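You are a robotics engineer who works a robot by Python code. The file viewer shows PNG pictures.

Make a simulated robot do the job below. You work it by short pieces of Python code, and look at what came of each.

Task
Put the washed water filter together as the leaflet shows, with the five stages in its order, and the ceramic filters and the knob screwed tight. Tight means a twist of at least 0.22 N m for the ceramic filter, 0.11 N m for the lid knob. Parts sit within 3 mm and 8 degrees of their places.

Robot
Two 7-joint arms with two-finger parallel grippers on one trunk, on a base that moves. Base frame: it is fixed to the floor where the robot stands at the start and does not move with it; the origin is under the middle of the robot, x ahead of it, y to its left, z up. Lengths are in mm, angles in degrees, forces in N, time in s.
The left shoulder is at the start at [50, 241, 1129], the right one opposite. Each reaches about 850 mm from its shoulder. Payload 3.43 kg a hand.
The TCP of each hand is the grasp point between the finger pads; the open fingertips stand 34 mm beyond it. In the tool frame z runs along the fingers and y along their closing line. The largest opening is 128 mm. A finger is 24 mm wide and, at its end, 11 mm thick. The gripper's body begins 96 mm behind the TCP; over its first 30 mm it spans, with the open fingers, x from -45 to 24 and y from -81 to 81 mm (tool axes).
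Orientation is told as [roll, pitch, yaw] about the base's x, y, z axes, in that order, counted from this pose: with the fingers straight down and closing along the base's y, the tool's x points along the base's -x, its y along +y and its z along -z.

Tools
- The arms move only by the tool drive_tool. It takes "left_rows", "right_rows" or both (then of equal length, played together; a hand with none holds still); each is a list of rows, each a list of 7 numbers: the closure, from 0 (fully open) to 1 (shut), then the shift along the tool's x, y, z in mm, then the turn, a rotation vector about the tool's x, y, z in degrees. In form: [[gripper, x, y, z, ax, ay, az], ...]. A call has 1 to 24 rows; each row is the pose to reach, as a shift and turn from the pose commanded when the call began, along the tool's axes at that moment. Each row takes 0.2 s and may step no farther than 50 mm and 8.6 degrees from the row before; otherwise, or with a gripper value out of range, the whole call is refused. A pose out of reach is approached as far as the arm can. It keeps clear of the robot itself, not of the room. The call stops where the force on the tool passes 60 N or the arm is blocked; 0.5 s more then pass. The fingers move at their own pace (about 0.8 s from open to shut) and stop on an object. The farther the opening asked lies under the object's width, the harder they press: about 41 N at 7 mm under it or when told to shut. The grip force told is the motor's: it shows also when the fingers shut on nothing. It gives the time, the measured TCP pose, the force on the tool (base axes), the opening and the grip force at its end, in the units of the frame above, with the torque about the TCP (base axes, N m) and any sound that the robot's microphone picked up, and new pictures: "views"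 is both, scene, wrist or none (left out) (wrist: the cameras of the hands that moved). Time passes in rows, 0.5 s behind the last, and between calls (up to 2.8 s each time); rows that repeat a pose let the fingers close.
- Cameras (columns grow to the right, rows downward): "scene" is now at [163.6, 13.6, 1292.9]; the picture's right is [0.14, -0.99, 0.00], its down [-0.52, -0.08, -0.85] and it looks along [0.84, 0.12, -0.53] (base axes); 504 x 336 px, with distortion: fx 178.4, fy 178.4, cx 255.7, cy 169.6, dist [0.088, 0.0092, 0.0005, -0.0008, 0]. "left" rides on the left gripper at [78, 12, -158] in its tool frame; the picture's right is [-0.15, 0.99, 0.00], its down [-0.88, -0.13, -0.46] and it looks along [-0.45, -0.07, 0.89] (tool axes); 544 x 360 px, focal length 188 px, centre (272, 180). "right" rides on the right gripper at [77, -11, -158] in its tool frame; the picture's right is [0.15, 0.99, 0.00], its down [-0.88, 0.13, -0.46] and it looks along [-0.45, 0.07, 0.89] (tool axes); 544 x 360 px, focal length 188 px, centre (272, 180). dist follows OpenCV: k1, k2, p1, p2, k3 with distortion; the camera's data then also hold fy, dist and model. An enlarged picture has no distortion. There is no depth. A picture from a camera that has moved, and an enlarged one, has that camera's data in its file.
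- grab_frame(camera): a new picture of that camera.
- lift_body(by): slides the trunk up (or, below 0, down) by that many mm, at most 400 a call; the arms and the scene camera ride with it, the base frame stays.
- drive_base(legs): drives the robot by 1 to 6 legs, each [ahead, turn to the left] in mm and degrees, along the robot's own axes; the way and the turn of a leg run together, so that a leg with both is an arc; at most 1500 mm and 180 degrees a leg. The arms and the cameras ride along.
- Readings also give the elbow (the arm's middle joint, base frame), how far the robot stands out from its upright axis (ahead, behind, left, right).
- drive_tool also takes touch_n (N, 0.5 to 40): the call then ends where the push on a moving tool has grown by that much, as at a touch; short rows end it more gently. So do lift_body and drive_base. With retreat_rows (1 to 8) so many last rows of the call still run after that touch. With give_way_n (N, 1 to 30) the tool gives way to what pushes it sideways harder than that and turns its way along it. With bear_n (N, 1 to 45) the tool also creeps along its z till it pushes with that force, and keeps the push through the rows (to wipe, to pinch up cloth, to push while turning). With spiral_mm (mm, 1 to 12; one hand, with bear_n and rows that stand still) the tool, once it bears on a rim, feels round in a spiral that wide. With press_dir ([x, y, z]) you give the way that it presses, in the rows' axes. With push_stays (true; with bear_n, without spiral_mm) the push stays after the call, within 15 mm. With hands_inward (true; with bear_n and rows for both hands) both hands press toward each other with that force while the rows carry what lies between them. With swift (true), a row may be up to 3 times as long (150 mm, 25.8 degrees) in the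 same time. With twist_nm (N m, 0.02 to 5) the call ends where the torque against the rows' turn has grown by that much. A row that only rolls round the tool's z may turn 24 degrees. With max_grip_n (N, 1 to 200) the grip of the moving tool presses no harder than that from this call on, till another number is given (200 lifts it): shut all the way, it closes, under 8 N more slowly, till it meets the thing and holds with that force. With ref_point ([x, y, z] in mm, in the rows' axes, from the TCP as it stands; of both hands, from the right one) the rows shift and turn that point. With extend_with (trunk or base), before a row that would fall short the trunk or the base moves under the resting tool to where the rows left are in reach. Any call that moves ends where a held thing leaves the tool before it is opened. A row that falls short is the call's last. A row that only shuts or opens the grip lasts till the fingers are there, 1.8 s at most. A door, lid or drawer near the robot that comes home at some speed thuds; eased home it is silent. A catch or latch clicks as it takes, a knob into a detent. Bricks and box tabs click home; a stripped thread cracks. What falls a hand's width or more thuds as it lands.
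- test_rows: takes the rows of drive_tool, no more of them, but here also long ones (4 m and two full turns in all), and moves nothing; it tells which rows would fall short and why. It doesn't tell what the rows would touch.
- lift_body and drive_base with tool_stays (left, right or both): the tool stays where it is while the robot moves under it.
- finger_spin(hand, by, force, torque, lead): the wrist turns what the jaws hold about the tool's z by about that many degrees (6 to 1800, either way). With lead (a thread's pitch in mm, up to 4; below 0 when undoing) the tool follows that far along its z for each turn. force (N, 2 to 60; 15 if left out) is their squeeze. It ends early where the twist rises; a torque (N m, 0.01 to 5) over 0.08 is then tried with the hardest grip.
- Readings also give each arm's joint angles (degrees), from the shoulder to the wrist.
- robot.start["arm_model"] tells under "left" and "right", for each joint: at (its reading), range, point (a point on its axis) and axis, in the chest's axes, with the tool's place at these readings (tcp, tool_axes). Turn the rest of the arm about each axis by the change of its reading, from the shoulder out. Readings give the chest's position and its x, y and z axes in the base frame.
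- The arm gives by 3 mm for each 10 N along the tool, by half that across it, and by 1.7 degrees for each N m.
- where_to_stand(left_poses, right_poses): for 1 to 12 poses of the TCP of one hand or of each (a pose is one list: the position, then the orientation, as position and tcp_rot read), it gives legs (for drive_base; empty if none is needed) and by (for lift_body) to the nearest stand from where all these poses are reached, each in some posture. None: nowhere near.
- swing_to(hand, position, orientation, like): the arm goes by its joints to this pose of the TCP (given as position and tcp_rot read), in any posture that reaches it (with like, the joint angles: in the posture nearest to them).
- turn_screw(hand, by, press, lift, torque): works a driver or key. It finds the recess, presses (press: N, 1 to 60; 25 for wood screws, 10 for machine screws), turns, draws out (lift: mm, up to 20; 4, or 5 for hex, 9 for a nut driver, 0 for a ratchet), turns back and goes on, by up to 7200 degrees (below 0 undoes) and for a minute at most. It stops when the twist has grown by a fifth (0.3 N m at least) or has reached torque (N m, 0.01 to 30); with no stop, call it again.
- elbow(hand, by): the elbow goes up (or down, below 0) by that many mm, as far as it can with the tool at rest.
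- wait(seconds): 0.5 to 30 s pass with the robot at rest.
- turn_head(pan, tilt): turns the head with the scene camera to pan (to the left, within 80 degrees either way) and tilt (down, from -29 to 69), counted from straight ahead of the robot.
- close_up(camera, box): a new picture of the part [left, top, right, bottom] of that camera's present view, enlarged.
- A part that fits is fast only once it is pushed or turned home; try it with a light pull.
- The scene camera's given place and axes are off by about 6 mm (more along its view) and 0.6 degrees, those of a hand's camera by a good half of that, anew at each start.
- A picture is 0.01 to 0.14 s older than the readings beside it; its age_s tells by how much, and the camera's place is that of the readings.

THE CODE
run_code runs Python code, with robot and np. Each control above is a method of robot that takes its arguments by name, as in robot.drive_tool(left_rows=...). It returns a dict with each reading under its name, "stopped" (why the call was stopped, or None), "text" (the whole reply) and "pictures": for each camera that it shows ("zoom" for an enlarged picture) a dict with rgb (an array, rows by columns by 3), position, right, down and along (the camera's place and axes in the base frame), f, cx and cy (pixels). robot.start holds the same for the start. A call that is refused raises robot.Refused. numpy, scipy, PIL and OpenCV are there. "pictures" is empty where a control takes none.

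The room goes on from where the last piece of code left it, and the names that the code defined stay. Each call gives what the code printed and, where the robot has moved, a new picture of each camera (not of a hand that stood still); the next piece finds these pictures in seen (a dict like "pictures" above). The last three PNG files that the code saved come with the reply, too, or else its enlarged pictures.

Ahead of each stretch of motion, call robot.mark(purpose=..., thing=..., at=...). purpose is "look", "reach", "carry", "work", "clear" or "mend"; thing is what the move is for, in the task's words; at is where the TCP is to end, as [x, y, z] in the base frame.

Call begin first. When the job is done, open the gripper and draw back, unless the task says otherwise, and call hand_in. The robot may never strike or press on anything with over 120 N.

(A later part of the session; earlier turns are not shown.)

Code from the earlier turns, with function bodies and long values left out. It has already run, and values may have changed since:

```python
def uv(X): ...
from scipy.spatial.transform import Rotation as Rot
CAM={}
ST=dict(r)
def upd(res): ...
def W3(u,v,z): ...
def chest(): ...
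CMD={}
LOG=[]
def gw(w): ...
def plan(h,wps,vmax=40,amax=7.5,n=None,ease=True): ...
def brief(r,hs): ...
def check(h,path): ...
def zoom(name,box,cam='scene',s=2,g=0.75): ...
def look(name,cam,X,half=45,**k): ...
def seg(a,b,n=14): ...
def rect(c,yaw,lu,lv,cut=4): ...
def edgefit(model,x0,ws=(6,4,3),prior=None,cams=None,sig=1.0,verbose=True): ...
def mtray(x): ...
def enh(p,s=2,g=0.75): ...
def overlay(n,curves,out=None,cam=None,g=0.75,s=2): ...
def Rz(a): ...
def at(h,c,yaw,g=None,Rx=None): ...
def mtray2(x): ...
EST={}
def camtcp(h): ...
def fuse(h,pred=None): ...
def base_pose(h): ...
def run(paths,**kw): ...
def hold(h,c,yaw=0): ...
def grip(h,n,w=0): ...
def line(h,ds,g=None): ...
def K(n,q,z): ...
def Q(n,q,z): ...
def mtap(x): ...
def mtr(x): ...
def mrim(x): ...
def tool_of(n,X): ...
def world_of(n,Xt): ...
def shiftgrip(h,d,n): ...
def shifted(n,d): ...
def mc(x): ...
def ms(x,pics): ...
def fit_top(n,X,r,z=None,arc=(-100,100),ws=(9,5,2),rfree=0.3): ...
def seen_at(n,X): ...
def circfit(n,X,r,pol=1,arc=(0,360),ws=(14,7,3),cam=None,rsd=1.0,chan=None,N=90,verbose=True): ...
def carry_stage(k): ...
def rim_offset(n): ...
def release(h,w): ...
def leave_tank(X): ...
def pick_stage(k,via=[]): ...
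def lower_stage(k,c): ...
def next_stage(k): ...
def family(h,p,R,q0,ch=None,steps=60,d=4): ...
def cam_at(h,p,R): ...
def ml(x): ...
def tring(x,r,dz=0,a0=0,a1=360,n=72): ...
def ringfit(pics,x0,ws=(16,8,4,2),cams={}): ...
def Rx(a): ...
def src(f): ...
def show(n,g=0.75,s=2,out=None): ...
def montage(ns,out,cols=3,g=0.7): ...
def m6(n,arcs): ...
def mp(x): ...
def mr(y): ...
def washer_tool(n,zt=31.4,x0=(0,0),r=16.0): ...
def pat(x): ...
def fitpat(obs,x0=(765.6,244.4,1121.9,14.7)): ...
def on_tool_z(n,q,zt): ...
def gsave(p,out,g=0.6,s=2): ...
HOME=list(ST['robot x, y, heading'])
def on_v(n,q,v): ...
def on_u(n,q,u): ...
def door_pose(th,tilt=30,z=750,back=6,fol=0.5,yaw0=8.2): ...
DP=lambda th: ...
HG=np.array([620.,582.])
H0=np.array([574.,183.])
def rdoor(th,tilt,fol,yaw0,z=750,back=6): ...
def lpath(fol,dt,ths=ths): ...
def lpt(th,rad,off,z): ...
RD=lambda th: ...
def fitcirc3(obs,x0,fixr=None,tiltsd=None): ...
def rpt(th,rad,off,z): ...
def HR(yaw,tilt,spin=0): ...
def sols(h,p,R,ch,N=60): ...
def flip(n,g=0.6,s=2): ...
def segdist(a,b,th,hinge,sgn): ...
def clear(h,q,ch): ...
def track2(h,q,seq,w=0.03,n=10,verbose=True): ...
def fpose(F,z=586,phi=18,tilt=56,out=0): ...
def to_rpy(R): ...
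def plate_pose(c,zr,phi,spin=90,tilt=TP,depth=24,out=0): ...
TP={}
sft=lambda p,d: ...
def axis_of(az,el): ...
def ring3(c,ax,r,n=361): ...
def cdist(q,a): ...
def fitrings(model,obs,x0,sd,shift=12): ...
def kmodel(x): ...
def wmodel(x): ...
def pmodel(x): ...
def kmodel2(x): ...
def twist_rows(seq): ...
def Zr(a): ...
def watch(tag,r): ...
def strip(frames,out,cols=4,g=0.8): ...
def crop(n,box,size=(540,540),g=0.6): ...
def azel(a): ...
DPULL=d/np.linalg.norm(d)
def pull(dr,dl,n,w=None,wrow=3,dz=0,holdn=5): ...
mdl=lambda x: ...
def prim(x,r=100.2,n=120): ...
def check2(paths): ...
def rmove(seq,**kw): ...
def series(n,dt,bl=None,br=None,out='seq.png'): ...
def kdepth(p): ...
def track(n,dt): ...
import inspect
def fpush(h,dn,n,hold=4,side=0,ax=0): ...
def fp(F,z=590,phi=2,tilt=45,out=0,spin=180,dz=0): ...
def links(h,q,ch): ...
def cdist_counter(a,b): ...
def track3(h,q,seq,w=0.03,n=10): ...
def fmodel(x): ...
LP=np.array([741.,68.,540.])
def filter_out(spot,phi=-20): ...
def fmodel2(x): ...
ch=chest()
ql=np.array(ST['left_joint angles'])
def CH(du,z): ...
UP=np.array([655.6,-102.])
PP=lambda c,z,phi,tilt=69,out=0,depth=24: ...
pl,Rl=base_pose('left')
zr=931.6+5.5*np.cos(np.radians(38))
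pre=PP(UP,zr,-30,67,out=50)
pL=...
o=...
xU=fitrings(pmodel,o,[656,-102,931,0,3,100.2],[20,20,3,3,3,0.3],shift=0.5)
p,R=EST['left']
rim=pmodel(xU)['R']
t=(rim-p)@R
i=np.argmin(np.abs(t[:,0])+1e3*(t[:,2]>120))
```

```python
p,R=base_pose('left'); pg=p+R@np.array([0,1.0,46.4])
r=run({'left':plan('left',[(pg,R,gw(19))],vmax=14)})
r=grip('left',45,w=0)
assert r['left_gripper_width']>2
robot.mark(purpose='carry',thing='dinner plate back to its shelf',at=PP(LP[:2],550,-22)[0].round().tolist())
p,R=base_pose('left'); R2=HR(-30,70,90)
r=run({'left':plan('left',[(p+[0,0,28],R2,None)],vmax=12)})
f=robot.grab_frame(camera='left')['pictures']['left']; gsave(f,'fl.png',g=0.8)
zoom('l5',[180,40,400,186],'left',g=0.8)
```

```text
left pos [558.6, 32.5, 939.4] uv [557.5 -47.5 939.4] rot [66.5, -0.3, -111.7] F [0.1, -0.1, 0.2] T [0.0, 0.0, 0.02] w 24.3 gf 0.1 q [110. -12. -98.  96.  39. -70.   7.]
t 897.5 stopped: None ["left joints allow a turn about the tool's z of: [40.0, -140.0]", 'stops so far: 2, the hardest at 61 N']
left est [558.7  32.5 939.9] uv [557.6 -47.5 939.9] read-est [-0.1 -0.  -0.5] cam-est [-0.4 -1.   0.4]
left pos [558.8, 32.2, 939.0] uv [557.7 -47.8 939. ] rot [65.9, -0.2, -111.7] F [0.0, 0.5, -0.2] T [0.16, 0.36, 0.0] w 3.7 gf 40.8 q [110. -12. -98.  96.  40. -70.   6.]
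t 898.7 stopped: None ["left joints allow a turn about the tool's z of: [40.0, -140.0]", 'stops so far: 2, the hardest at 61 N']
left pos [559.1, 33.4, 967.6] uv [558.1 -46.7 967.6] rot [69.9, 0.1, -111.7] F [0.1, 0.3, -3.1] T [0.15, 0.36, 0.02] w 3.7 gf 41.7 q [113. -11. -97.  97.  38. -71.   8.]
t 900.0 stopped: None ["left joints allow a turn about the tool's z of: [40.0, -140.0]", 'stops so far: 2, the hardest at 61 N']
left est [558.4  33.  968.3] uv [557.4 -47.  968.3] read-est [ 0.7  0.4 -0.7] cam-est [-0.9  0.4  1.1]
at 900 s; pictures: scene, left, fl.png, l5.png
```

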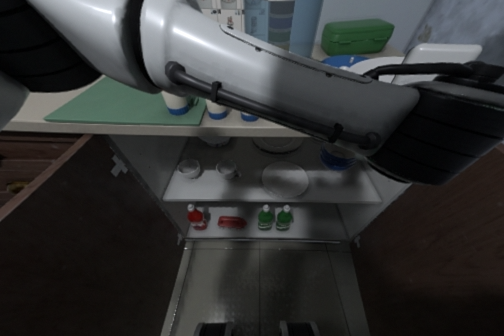

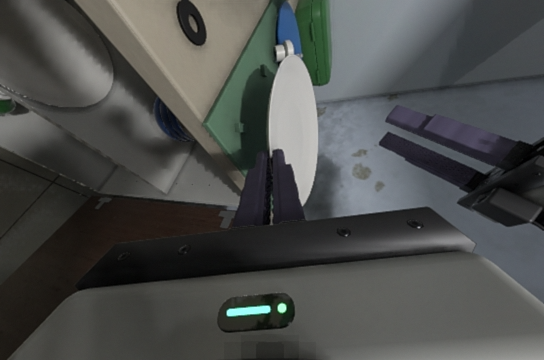

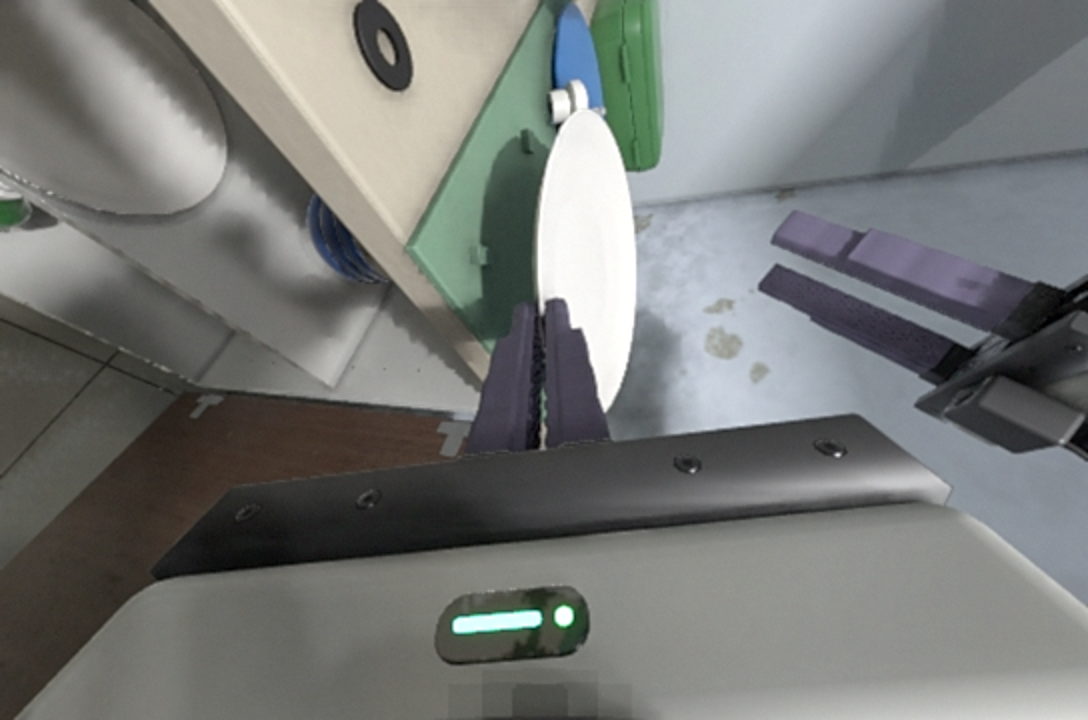

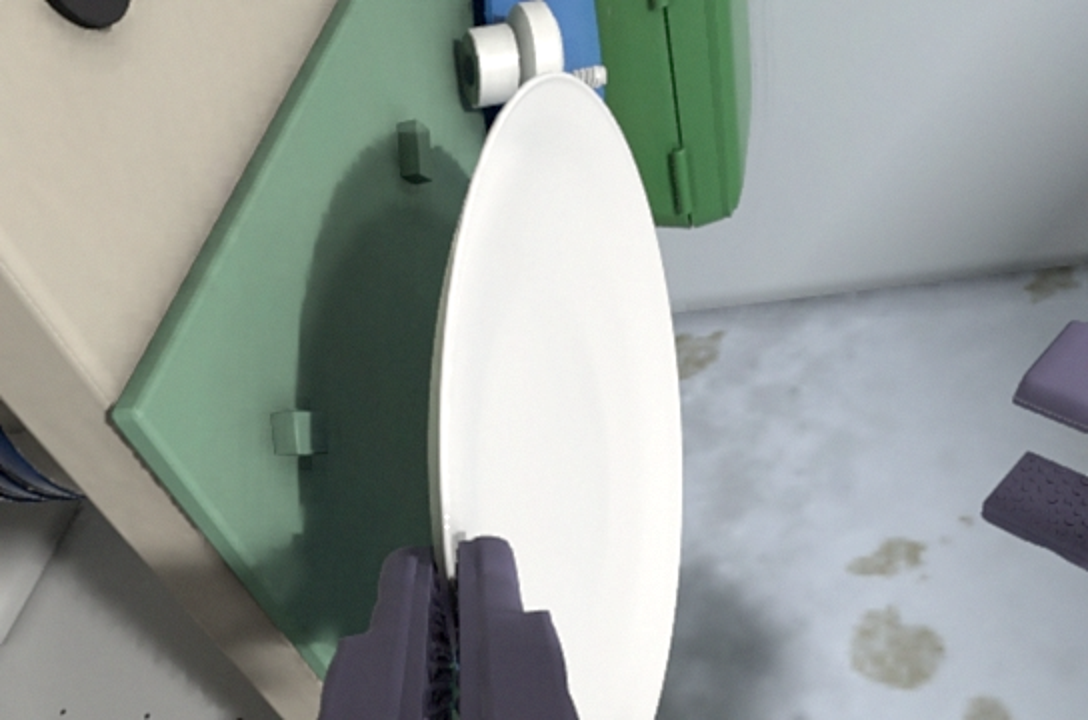

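```python
o=[('l5','R',np.array([(443,520),(440,400),(446,290),(465,195),(490,125),(520,85),(555,73),(590,88),(625,140),(655,240),(676,370),(682,480),(676,620),(659,715)],float))]
xU=fitrings(pmodel,o,[654,-102,965,0,0,100.2],[20,20,20,8,8,0.3],shift=0.1)
p,R=EST['left']; PC=R.T@(W3(*xU[:3])-p); PN=R.T@Rot.from_euler('xy',xU[3:5],degrees=True).as_matrix()[:,2]
print('plate centre in tool',PC.round(1),'normal',PN.round(3))
r=upd(robot.drive_base(legs=[[-100,0]])); brief(r,['left']); print(r['robot x, y, heading'],r['chest position'],r['stands out'])
EST.clear(); CMD.clear(); fuse('left'); fuse('right')
```

```text
[ 651.3 -102.2  973.6   -2.8   -3.3  100.2] {'l5': [0.0, 0.0]} rms 0.49
plate centre in tool [ -0.9  42.4 100.5] normal [ 0.03  0.91 -0.41]
left pos [460.2, 17.7, 967.2] uv [458.  -48.1 967.2] rot [69.8, -0.1, -111.7] F [0.1, -0.8, -2.6] T [0.16, 0.35, 0.02] w 3.7 gf 41.3 q [113. -11. -97.  98.  38. -71.   8.]
t 901.4 stopped: None ['stops so far: 2, the hardest at 61 N']
[-30.3, 181.7, 8.5] [-33.2, 184.3, 998.7] [630.0, 280.0, 300.0, 512.0]
left est [460.1  18.2 968.1] uv [458.  -47.6 968.1] read-est [ 0.1 -0.5 -0.9] cam-est [-0.1  0.4  0.7]
right est [ 607.5  -63.8 1112.2] uv [ 592.2 -149.8 1112.2] read-est [ 0.3 -0.4 -0.7] cam-est [-0.2  0.3  0.5]
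at 901 s; pictures: scene, right, left
```

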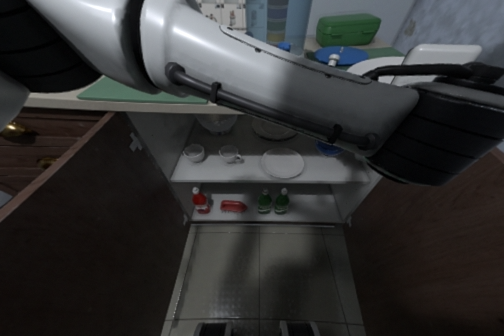

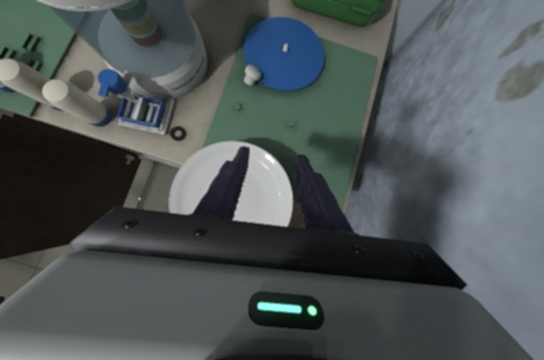

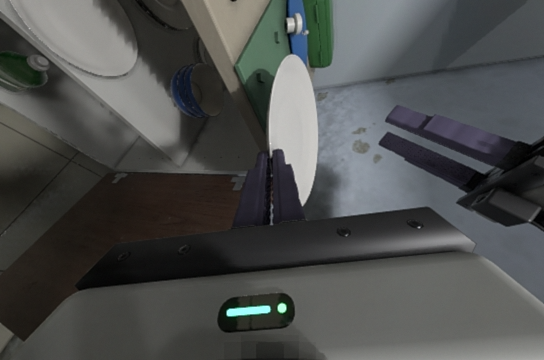

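```python
def PL(c,z,phi,tilt=65.7):
    R=HR(phi,tilt,90); return W3(c[0],c[1],z)-R@PC,R
print((HR(-30,65.7,90)@PN).round(3))
pL=plan('left',[(*PL([452,-62],965,-36),None)],vmax=25)
if check('left',pL):
    r=run({'left':pL}); print(uv(r['left_elbow']))
    p,R=EST['left']; cc=uv(p+R@PC); print('plate centre',cc)
    if cc[0]<462:
        r=upd(robot.lift_body(by=-118)); brief(r,['left','right']); print(r['chest position'],r['stands out'],uv(r['left_elbow']))
        EST.clear(); CMD.clear(); fuse('left'); fuse('right')
```

```text
[0.01 0.02 1.  ]
every row is in reach
left pos [362.2, 55.6, 967.0] uv [366.4   3.4 967. ] rot [65.7, 0.1, -117.7] F [0.1, 0.1, -2.6] T [0.15, 0.34, -0.02] w 3.8 gf 40.9 q [116.  -3. -91. 120.  44. -78.  11.]
t 903.6 stopped: None ["left joints allow a turn about the tool's z of: [110.0, -170.0]", 'stops so far: 2, the hardest at 61 N']
left est [361.4  55.  967.6] uv [365.6   2.9 967.6] read-est [ 0.8  0.6 -0.6] cam-est [ 1.  -0.2  0.3]
[ 316.6  393.6 1137.9]
plate centre [453.3 -61.9 964.9]
left pos [361.4, 54.3, 849.5] uv [365.4   2.2 849.5] rot [65.8, 0.0, -117.7] F [0.4, 0.1, -2.9] T [0.19, 0.32, -0.01] w 3.8 gf 41.1 q [116.  -4. -92. 120.  44. -78.  11.]
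right pos [606.5, -64.0, 994.8] uv [ 591.2 -149.9  994.8] rot [0.3, 34.9, -161.9] F [-0.2, -0.1, -0.1] T [-0.02, -0.02, 0.06] w 49.2 gf 0.0 q [ 141.   44. -116.   68.  -69.   80.   11.]
t 905.6 stopped: None ['stops so far: 2, the hardest at 61 N']
[-34.4, 183.2, 881.8] [630.0, 280.0, 295.0, 513.0] [ 319.2  392.6 1019.5]
left est [361.1  54.4 850.3] uv [365.1   2.3 850.3] read-est [ 0.3 -0.1 -0.8] cam-est [-0.2  0.   0.6]
right est [606.7 -63.  995.4] uv [ 591.5 -148.9  995.4] read-est [-0.2 -1.  -0.6] cam-est [0.1 0.8 0.4]
at 906 s; pictures: scene, right, left
```

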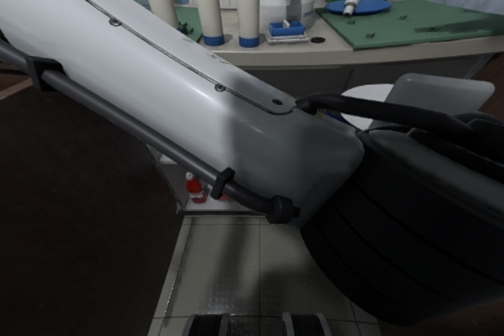

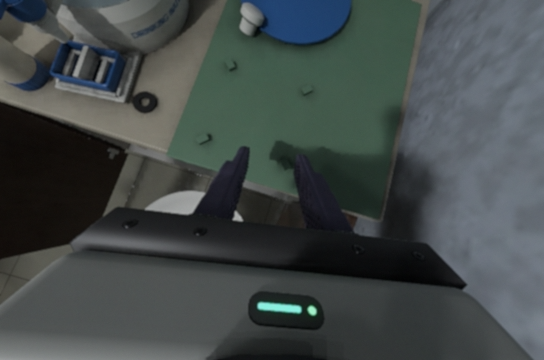

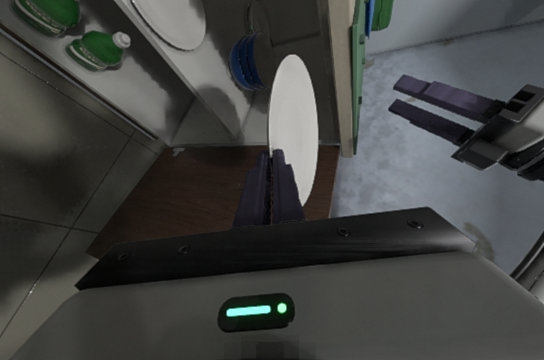

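```python
ch=chest(); ql=np.array(ST['left_joint angles']); pl,Rl=EST['left']
W_=[PL([480,-45],760,-31),PL([560,-5],650,-22),PL([660,40],600,-17),PL([740,67],578,-15)]
q=track3('left',ql,[(pl,Rl,ch)]+[(*w,ch) for w in W_]+[(*PL([740,67],548,-15),ch)])
pL=plan('left',[(*w,None) for w in W_],vmax=32); print(len(pL))
if check('left',pL+[(*PL([740,67],548,-15),1)]):
    r=run({'left':pL}); print(uv(r['left_elbow']))
    zoom('l5',[170,30,400,182],'left',g=0.7); look('s5','scene',W3(740,67,560),half=60,g=0.7)
```

```text
[387.  12. 763.] err 0.0 marg 17 jump 2 door,wall [ 88 744] counter [243. 274. 190.] el [340. 377. 944.] wr [203. 123. 860.] [102.0, -6.0, -101.0, 118.0, 29.0, -84.0, 16.0]
   [459.  37. 653.] err 0.0 marg 17 jump 3 door,wall [ 72 746] counter [232. 262. 204.] el [334. 407. 784.] wr [260. 117. 750.] [72.0, -1.0, -101.0, 105.0, 4.0, -84.0, 3.0]
   [556.  73. 603.] err 0.0 marg 23 jump 2 door,wall [ 60 779] counter [267. 248. 245.] el [300. 432. 713.] wr [350. 136. 700.] [57.0, 4.0, -87.0, 89.0, -7.0, -69.0, -10.0]
   [635.  96. 581.] err 0.0 marg 25 jump 2 door,wall [ 61 790] counter [242. 235. 266.] el [302. 423. 716.] wr [427. 152. 678.] [57.0, 2.0, -83.0, 72.0, -7.0, -55.0, -11.0]
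   [635.  96. 551.] err 0.0 marg 24 jump 0 door,wall [ 65 782] counter [245. 238. 288.] el [294. 416. 704.] wr [427. 152. 648.] [55.0, 1.0, -84.0, 67.0, -10.0, -51.0, -9.0]
18
every row is in reach
left pos [615.5, 186.4, 577.4] uv [635.8  96.7 577.4] rot [65.5, -0.3, -96.9] F [0.5, -0.5, -4.3] T [0.07, 0.4, -0.01] w 3.8 gf 40.8 q [  84.   -4. -124.   72.   12.  -53.   25.]
t 909.4 stopped: None ["left joints allow a turn about the tool's z of: [220.0, -220.0]", 'stops so far: 2, the hardest at 61 N']
left est [614.7 186.  578.7] uv [634.9  96.5 578.7] read-est [ 0.8  0.4 -1.3] cam-est [-0.7  0.2 -1.7]
[344.6 393.1 838.1]
at 909 s; pictures: scene, left, l5.png, s5.png
```

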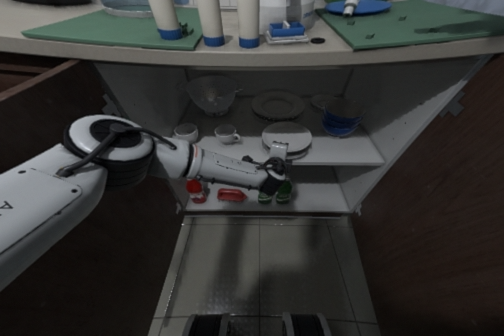

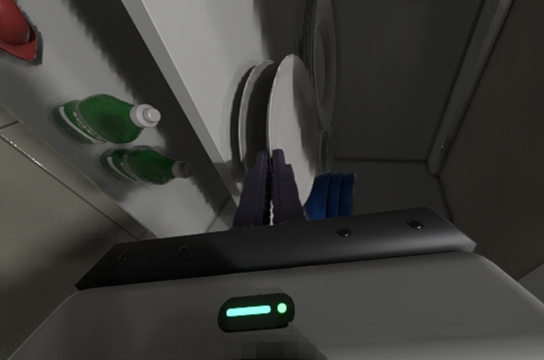

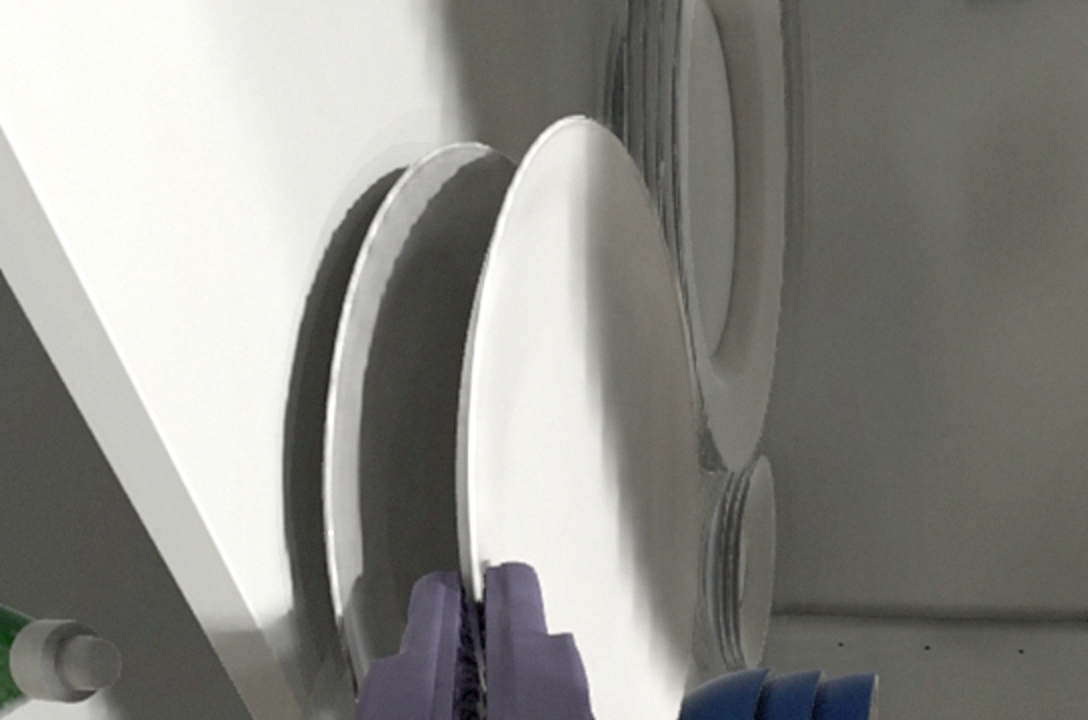

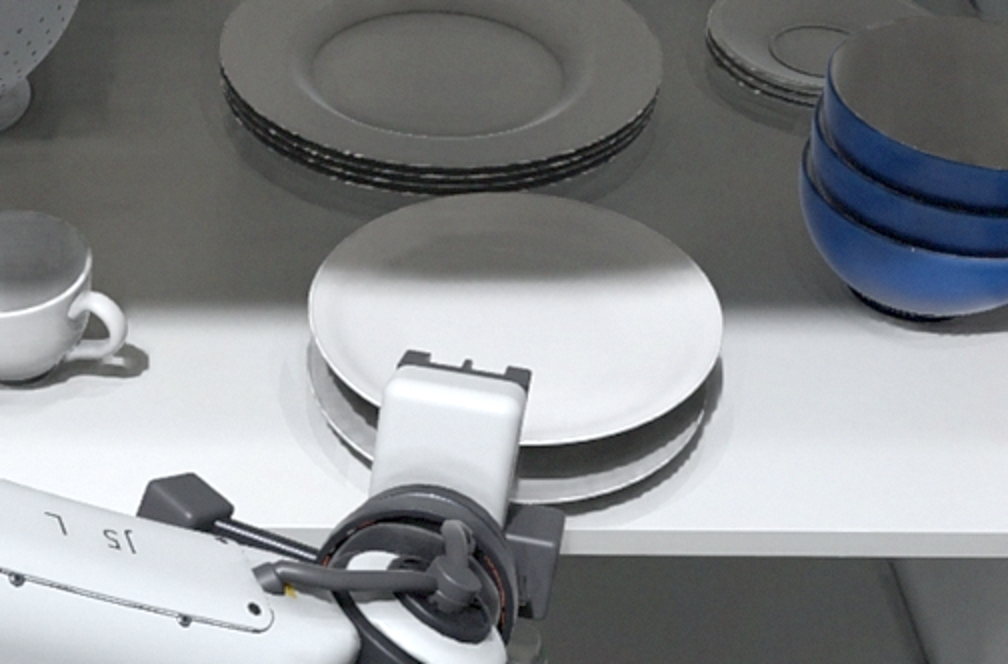

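```python
oU=[('l5','R',np.array([(472,560),(469,440),(476,320),(495,230),(520,165),(550,128),(582,117),(615,135),(650,195),(680,290),(698,400)],float)),
    ('s5','R',np.array([(308,312),(325,258),(390,212),(490,191),(600,203),(680,247),(720,310),(710,370),(660,415),(590,439),(535,444),(375,404),(328,360)],float))]
oL=[('l5','R',np.array([(340,640),(327,540),(326,420),(343,310),(375,220),(410,168),(445,147),(475,143),(505,157)],float)),
    ('s5','R',np.array([(308,372),(325,420),(365,460),(525,503),(600,494),(670,455),(712,400)],float))]
xU=fitrings(pmodel,oU,[740,67,577,0,0,100.2],[20,20,20,8,8,0.3],shift=6)
xL=fitrings(pmodel,oL,[740,67,540,0,0,100.2],[20,20,20,0.5,0.5,0.3],shift=6)
xU1=fitrings(pmodel,oU[:1],[740,67,577,0,0,100.2],[20,20,20,8,8,0.3],shift=.1)
xL1=fitrings(pmodel,oL[:1],[740,67,540,0,0,100.2],[20,20,20,0.5,0.5,0.3],shift=.1)
xU1=fitrings(pmodel,oU[1:],[740,67,577,0,0,100.2],[20,20,20,2,2,0.3],shift=.1)
xL1=fitrings(pmodel,oL[1:],[740,67,540,0,0,100.2],[20,20,20,0.5,0.5,0.3],shift=.1)
```

```text
[747.1  65.4 570.2  -1.6  -0.2 100.2] {'l5': [2.0, 0.0], 's5': [0.0, 1.0]} rms 0.37
[737.5  66.8 540.8  -0.4  -0.1 100.2] {'l5': [-0.0, 0.0], 's5': [1.0, -2.0]} rms 0.67
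[739.8  66.5 573.7  -2.    0.2 100.2] {'l5': [0.0, -0.0]} rms 0.25
[738.9  66.6 539.3   0.   -0.  100.2] {'l5': [0.0, -0.0]} rms 0.2
[746.7  65.2 569.7  -1.4  -0.1 100.2] {'s5': [0.0, 0.0]} rms 0.4
[736.9  66.4 542.2  -0.5   0.  100.2] {'s5': [0.0, 0.0]} rms 0.86
at 909 s; pictures: none, as the robot has not moved
```

```python
p,R=base_pose('left'); c0=p+R@PC
n0=Rot.from_euler('xy',[-1.8,0.1],degrees=True).as_matrix()[:,2]
d=W3(np.cos(np.radians(-15)),np.sin(np.radians(-15)),0); n1=np.array([0,0,1.])+d*np.tan(np.radians(4)); n1/=np.linalg.norm(n1)
dR=Rot.from_rotvec(np.cross(n0,n1)).as_matrix(); R2=dR@R
c1=c0+d*3+[0,0,-13]; p1=c1-R2@PC
r=run({'left':plan('left',[(p1,R2,None)],vmax=10,n=4)})
r=run({'left':line('left',[(0,0,-k*2.5) for k in range(1,8)])},touch_n=2.0)
zoom('l5',[170,30,400,182],'left',g=0.7); look('s5','scene',W3(740,67,560),half=50,g=0.7)
```

```text
left pos [618.4, 186.6, 573.8] uv [638.7  96.5 573.8] rot [61.5, 1.6, -97.0] F [-0.3, 0.5, -3.7] T [0.03, 0.35, 0.0] w 3.7 gf 41.0 q [  85.   -6. -124.   69.   20.  -50.   19.]
t 910.5 stopped: None ["left joints allow a turn about the tool's z of: [210.0, -230.0]", 'stops so far: 2, the hardest at 61 N']
left est [617.8 186.  573.8] uv [638.   95.9 573.8] read-est [0.6 0.6 0. ] cam-est [-1.  -0.1  0.3]
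left off by [-0.9  0.1  7.2]
left pos [616.9, 186.1, 563.5] uv [637.1  96.2 563.5] rot [61.8, 1.6, -97.0] F [-0.8, 0.0, -1.7] T [0.01, 0.19, -0.04] w 3.7 gf 40.9 q [  83.   -6. -124.   68.   17.  -50.   20.]
t 912.3 stopped: stopped in row 6 (left hand): the force on the tool changed by as much as was asked; the commanded pose now lies on the row's line, as far along as the tool got ["left joints allow a turn about the tool's z of: [210.0, -230.0]", 'stops so far: 2, the hardest at 61 N', "stopped in row 6 (left hand): the force on the tool changed by as much as was asked; the commanded pose now lies on the row's line, as far along as the tool got"]
left est [617.1 186.  563.6] uv [637.3  96.1 563.6] read-est [-0.2  0.1 -0.1] cam-est [ 0.2 -0.1  0.1]
at 912 s; pictures: scene, left, l5.png, s5.png
```

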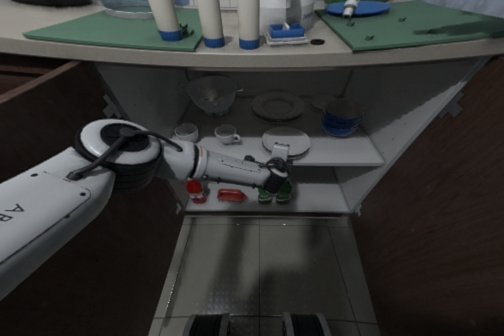

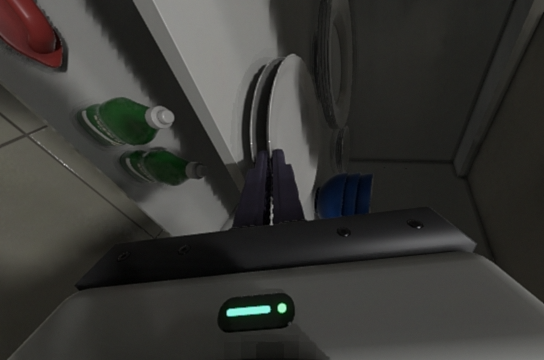

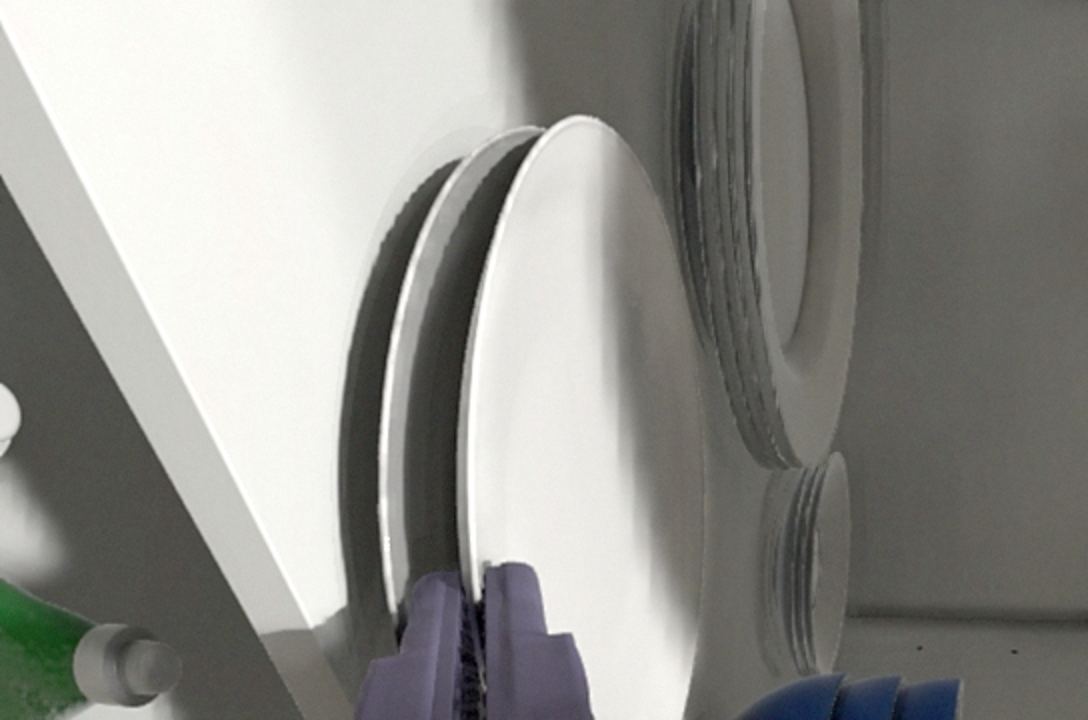

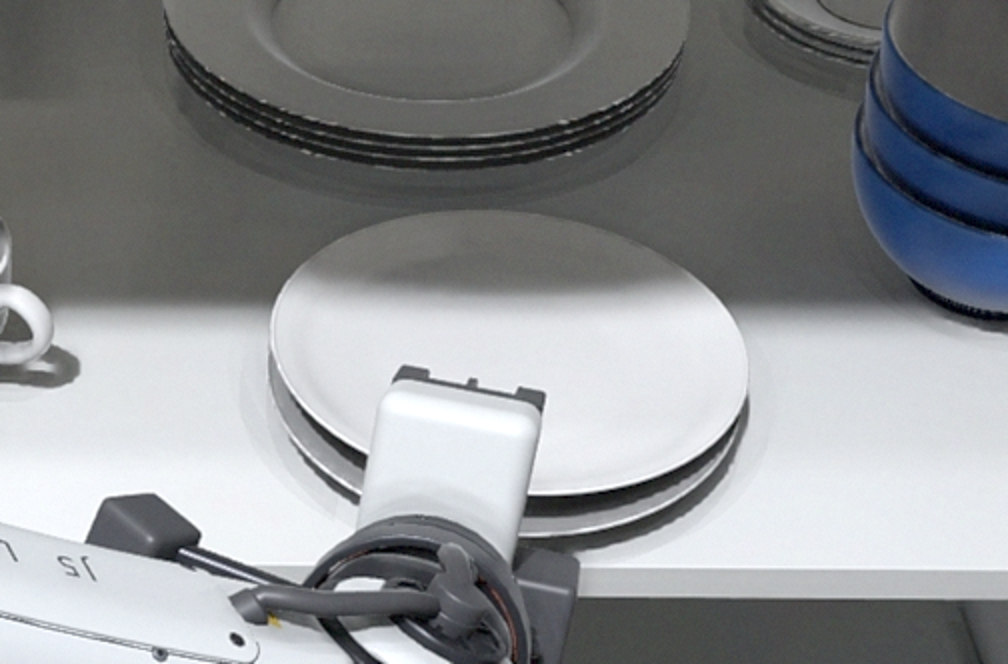

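```python
p,R=base_pose('left')
robot.mark(purpose='clear',thing='dinner plate',at=(p-R[:,2]*60).round().tolist())
release('left',11)
r=run({'left':[(p-R[:,2]*s,R,gw(11)) for s in (3,7,12,17,22,28,36,46,56,60)]})
zoom('l5',[170,30,400,182],'left',g=0.7); look('s5','scene',W3(740,67,560),half=50,g=0.7)
```

```text
left pos [564.0, 193.0, 590.6] uv [585.8 110.6 590.6] rot [61.4, 1.8, -96.9] F [-0.1, -0.7, -1.0] T [-0.03, 0.02, 0.01] w 10.8 gf 0.1 q [  88.    0. -122.   86.   17.  -61.   21.]
t 916.1 stopped: None ["left joints allow a turn about the tool's z of: [220.0, -230.0]", 'stops so far: 2, the hardest at 61 N']
left est [564.2 192.5 591.3] uv [585.9 110.  591.3] read-est [-0.2  0.5 -0.7] cam-est [-0.2  0.5 -0.3]
at 916 s; pictures: scene, left, l5.png, s5.png
```

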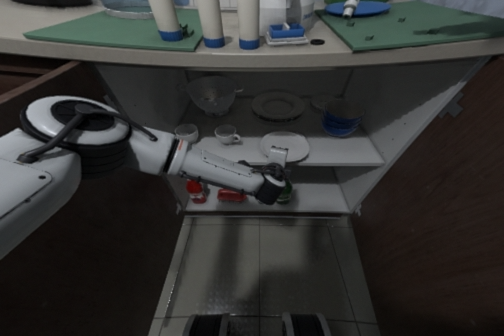

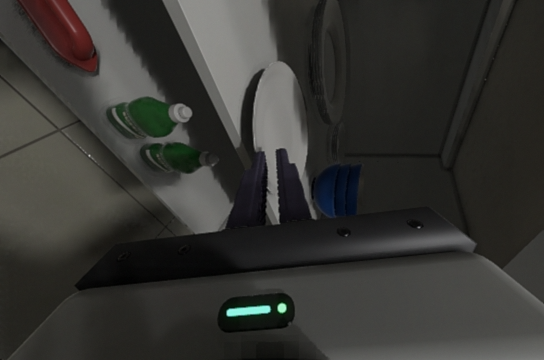

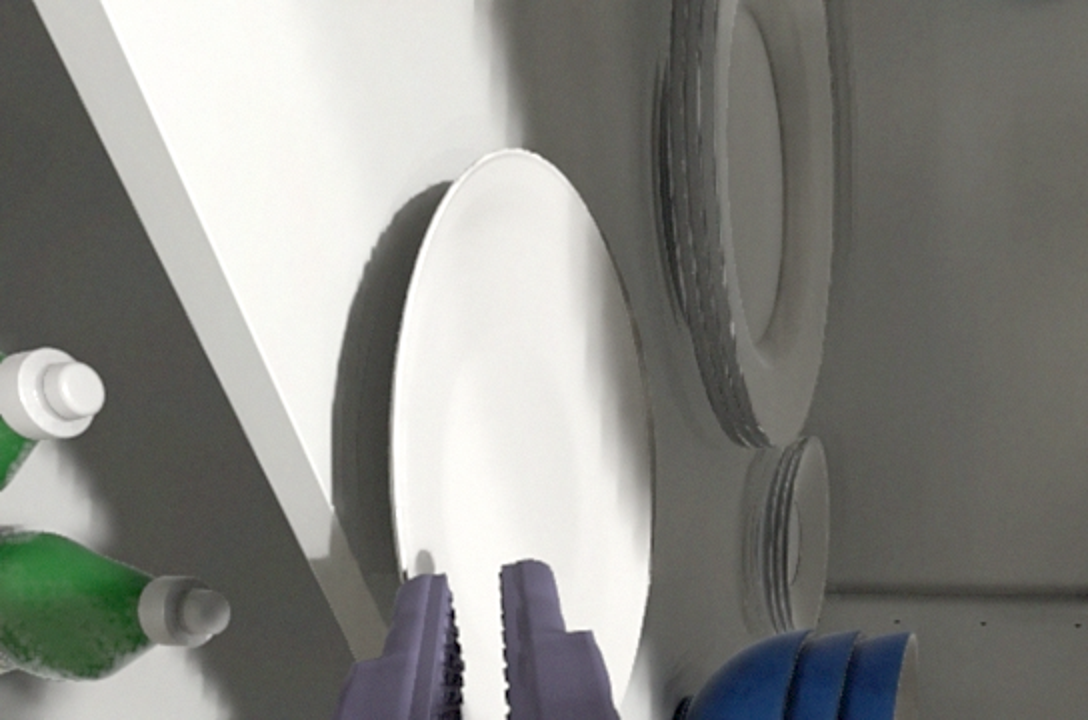

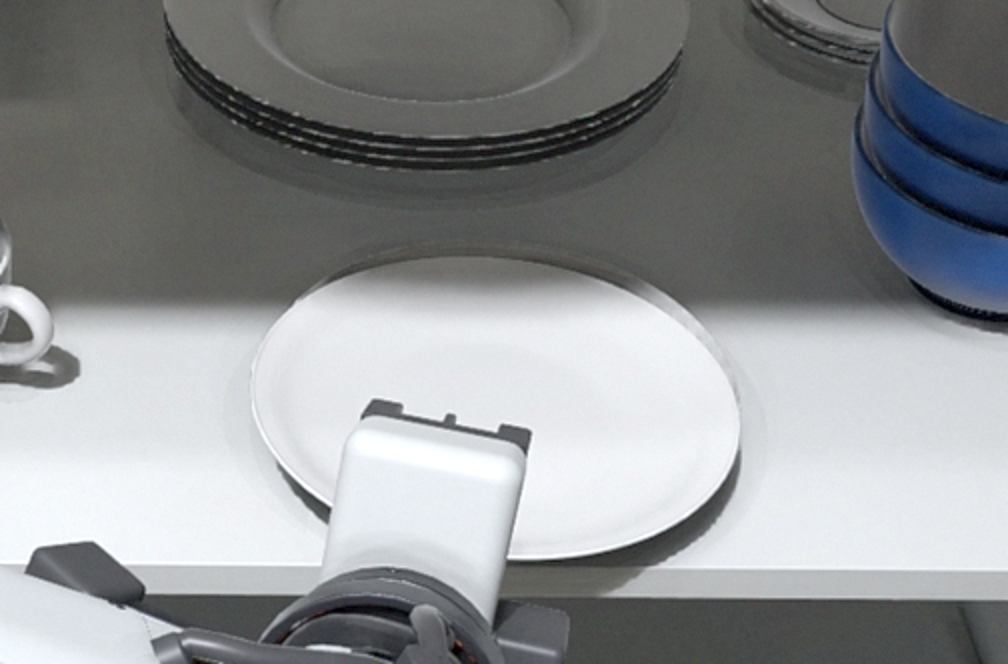

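```python
oU=[('l5','R',np.array([(398,550),(392,450),(398,340),(420,250),(450,185),(480,158),(515,149),(555,170),(595,225),(630,310),(651,420),(651,530),(638,650)],float)),
    ('s5','R',np.array([(252,395),(268,335),(330,280),(440,256),(560,265),(660,310),(725,380),(738,440),(700,505),(620,547),(520,560),(325,504),(270,450)],float))]
xU=fitrings(pmodel,oU,[715,72,553,0,5,100.2],[20,20,20,8,8,0.3],shift=3)
xU1=fitrings(pmodel,oU[:1],[715,72,553,0,5,100.2],[20,20,20,8,8,0.3],shift=.1)
oL=[('s5','R',np.array([(400,248),(470,242),(560,250),(640,277),(700,325),(735,385)],float))]
xL=fitrings(pmodel,oL,[737,66.4,542,0,0,100.2],[20,20,.3,0.2,0.2,0.1],shift=.1)
p,R=EST['left']; rim=pmodel(xU)['R']; t=(rim-p)@R; i=np.argmin(np.abs(t[:,0])+1e3*(t[:,2]>120)); print('rim in tool',t[i].round(1),uv(rim[i]))
```

```text
[719.3  73.9 544.7   0.4   1.9 100.1] {'l5': [2.0, 0.0], 's5': [2.0, 2.0]} rms 0.57
[716.8  74.  546.6   0.2   2.1 100.2] {'l5': [-0.0, -0.0]} rms 0.44
[727.9  70.7 542.   -0.   -0.  100.2] {'s5': [0.0, 0.0]} rms 0.48
rim in tool [ -0.2 -19.8  54.1] [623.  101.  548.2]
at 916 s; pictures: none, as the robot has not moved
```

```python
p,R=base_pose('left'); d=W3(22,-7,0); d/=np.linalg.norm(d)
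pc=p+R@np.array([0,-20.5,19.7])
robot.mark(purpose='mend',thing='dinner plate back to its place',at=(pc+d*22).round().tolist())
path=plan('left',[(pc-d*8,R,1.0)],vmax=10,n=4)+[(pc+d*s,R,1.0) for s in (-3,2,7,12,16,20,22,22)]
r=run({'left':path})
zoom('l5',[170,30,400,182],'left',g=0.7); look('s5','scene',W3(740,67,560),half=50,g=0.7)
```

```text
left pos [593.8, 188.5, 564.1] uv [614.6 101.9 564.1] rot [61.5, 1.7, -97.1] F [-2.4, 1.2, 2.6] T [0.01, 0.02, -0.04] w 0.1 gf 32.0 q [  84.   -4. -123.   75.   16.  -55.   20.]
t 918.5 stopped: None ["left joints allow a turn about the tool's z of: [210.0, -230.0]", 'stops so far: 2, the hardest at 61 N']
left est [593.4 188.2 564. ] uv [614.2 101.6 564. ] read-est [0.4 0.3 0.1] cam-est [-0.5 -0.9  0.1]
at 919 s; pictures: scene, left, l5.png, s5.png
```

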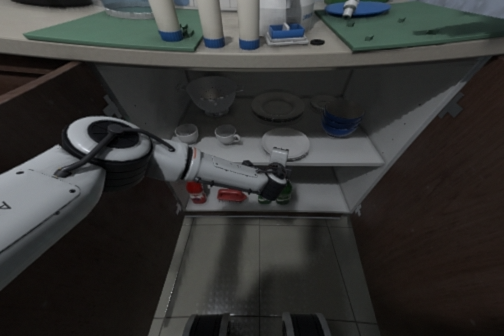

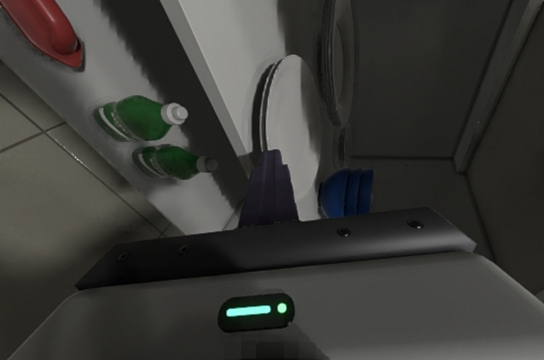

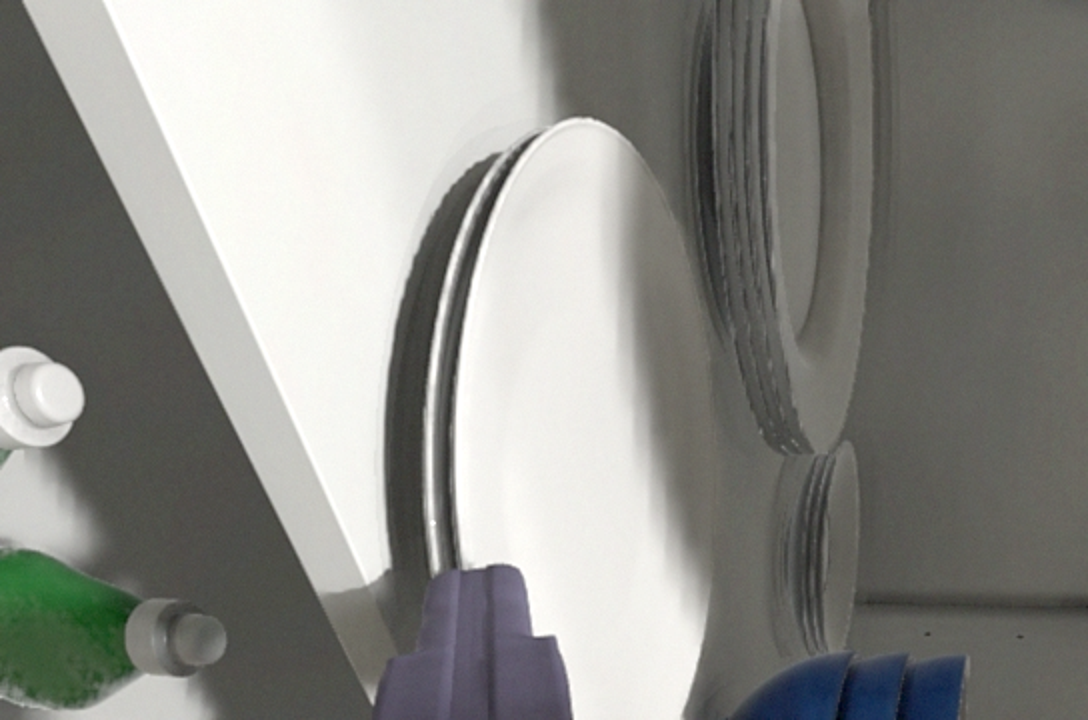

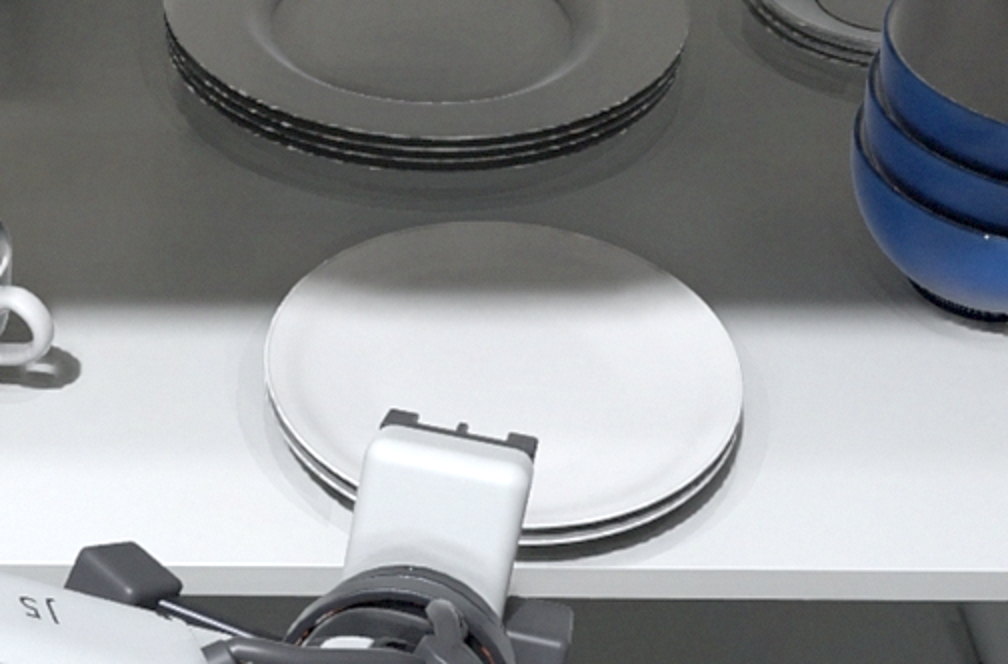

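```python
for n,(p_,R_) in TP.items():
    if CAM.get(n)=='left':
        z=R_[:,2]; az=np.degrees(np.arctan2(z[1],z[0]))-8.2; tl=np.degrees(np.arccos(-z[2]))
        if tl>50: print(n,uv(p_).round(),'az',round(az),'tilt',round(tl),'y up',R_[2,1].round(2))
print(DPULL,np.degrees(np.arctan2(DPULL[1],DPULL[0]))-8.2)
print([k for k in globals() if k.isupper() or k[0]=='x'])
```

```text
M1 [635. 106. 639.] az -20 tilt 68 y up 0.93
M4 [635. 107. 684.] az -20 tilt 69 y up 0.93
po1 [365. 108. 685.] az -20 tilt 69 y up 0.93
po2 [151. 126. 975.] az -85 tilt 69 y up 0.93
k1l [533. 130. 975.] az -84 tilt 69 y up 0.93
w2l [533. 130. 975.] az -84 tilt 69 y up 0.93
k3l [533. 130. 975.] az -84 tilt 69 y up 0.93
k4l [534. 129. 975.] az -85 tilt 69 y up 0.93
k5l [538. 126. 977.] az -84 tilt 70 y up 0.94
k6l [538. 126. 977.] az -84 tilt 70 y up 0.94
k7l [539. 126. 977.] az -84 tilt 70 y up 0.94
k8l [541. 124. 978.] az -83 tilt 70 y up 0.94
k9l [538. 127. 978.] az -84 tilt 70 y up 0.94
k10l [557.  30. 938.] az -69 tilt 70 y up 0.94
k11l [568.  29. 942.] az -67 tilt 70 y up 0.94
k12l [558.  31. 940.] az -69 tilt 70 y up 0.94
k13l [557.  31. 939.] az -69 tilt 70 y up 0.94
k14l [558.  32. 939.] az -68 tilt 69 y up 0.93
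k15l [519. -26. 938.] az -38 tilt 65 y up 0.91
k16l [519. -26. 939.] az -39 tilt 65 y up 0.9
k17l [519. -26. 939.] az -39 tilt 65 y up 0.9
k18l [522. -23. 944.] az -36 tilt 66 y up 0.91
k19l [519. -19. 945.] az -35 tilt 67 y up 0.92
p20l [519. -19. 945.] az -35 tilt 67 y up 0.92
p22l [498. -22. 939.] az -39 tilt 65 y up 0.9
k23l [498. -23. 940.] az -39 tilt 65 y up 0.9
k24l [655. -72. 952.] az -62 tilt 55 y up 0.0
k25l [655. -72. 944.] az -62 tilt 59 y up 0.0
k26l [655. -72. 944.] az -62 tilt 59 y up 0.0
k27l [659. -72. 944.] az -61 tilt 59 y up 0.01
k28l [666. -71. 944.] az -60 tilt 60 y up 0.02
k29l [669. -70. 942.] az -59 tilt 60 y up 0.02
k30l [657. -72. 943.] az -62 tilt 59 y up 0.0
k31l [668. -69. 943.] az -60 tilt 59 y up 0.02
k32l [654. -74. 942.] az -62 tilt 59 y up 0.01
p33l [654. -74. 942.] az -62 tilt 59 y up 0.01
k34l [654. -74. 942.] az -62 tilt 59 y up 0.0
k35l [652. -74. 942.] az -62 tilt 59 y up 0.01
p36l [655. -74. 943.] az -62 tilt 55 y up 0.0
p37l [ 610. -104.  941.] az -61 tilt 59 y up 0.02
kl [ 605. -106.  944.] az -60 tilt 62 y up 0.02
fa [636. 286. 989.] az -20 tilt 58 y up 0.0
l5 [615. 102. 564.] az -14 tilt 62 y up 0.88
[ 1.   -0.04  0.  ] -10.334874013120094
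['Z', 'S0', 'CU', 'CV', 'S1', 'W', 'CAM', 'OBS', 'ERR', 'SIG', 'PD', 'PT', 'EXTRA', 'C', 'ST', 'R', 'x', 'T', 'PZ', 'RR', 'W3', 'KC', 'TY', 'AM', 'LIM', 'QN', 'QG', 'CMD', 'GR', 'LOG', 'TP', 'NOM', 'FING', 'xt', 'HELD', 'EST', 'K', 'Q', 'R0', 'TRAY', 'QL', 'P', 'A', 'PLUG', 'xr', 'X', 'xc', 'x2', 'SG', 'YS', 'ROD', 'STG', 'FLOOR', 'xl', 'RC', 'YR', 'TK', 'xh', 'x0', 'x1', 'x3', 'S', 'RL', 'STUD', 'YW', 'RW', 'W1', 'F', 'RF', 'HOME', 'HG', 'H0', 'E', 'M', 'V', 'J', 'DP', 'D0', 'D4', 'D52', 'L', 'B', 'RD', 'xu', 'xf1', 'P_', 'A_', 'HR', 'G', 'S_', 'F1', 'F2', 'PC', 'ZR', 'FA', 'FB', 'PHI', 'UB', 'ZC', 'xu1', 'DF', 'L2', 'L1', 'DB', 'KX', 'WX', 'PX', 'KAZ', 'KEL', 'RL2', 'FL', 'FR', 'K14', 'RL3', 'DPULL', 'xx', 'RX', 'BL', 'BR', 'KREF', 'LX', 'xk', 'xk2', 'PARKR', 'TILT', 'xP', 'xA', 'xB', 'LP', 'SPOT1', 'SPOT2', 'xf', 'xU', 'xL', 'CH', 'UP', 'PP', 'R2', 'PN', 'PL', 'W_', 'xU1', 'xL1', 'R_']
at 919 s; pictures: none, as the robot has not moved
```

```python
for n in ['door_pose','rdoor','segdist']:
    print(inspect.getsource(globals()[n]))
print('HG',HG,'H0',H0,'HOME',HOME)
print(type(LOG),len(LOG))
for th in (0,10,30,50,70,85):
    a=DP(th); b=RD(th)
    print(th,uv(a[0]).round(),a[1][:,2].round(2),a[1][:,1].round(2),'|',uv(b[0]).round(),b[1][:,2].round(2),b[1][:,1].round(2))
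print(ST['trunk travel left (down, up)'],ST['robot x, y, heading'])
```

```text
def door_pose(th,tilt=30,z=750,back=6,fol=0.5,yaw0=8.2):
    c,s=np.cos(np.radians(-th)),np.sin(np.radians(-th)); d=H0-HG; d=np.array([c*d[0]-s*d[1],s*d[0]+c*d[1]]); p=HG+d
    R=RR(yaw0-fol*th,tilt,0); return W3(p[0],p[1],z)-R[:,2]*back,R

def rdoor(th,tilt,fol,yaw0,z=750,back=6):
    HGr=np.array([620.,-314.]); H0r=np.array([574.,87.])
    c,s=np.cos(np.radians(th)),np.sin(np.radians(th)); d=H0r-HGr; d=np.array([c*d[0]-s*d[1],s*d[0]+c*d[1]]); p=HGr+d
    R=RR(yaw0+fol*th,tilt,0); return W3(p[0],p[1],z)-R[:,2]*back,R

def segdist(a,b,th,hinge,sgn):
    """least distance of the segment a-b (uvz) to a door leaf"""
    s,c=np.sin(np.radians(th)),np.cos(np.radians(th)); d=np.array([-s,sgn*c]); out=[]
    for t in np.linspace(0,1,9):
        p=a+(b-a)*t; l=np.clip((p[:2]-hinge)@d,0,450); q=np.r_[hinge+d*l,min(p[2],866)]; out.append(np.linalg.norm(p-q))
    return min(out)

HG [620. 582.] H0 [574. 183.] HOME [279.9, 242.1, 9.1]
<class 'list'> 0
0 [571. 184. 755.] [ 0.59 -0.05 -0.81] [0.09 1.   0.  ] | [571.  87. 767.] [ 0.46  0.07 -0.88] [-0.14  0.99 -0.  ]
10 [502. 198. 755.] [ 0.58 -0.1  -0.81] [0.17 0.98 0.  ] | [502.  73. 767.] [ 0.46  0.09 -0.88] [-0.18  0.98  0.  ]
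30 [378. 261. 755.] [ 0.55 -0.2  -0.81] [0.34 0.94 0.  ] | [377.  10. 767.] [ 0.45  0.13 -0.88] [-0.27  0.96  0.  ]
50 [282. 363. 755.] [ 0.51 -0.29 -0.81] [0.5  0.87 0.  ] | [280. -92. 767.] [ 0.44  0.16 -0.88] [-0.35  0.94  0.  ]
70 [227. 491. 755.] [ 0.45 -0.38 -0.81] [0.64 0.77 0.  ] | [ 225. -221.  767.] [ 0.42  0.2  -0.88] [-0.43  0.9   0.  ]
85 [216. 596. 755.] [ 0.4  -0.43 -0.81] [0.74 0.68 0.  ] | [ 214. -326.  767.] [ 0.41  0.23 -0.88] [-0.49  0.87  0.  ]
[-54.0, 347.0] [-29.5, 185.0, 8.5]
at 919 s; pictures: none, as the robot has not moved
```

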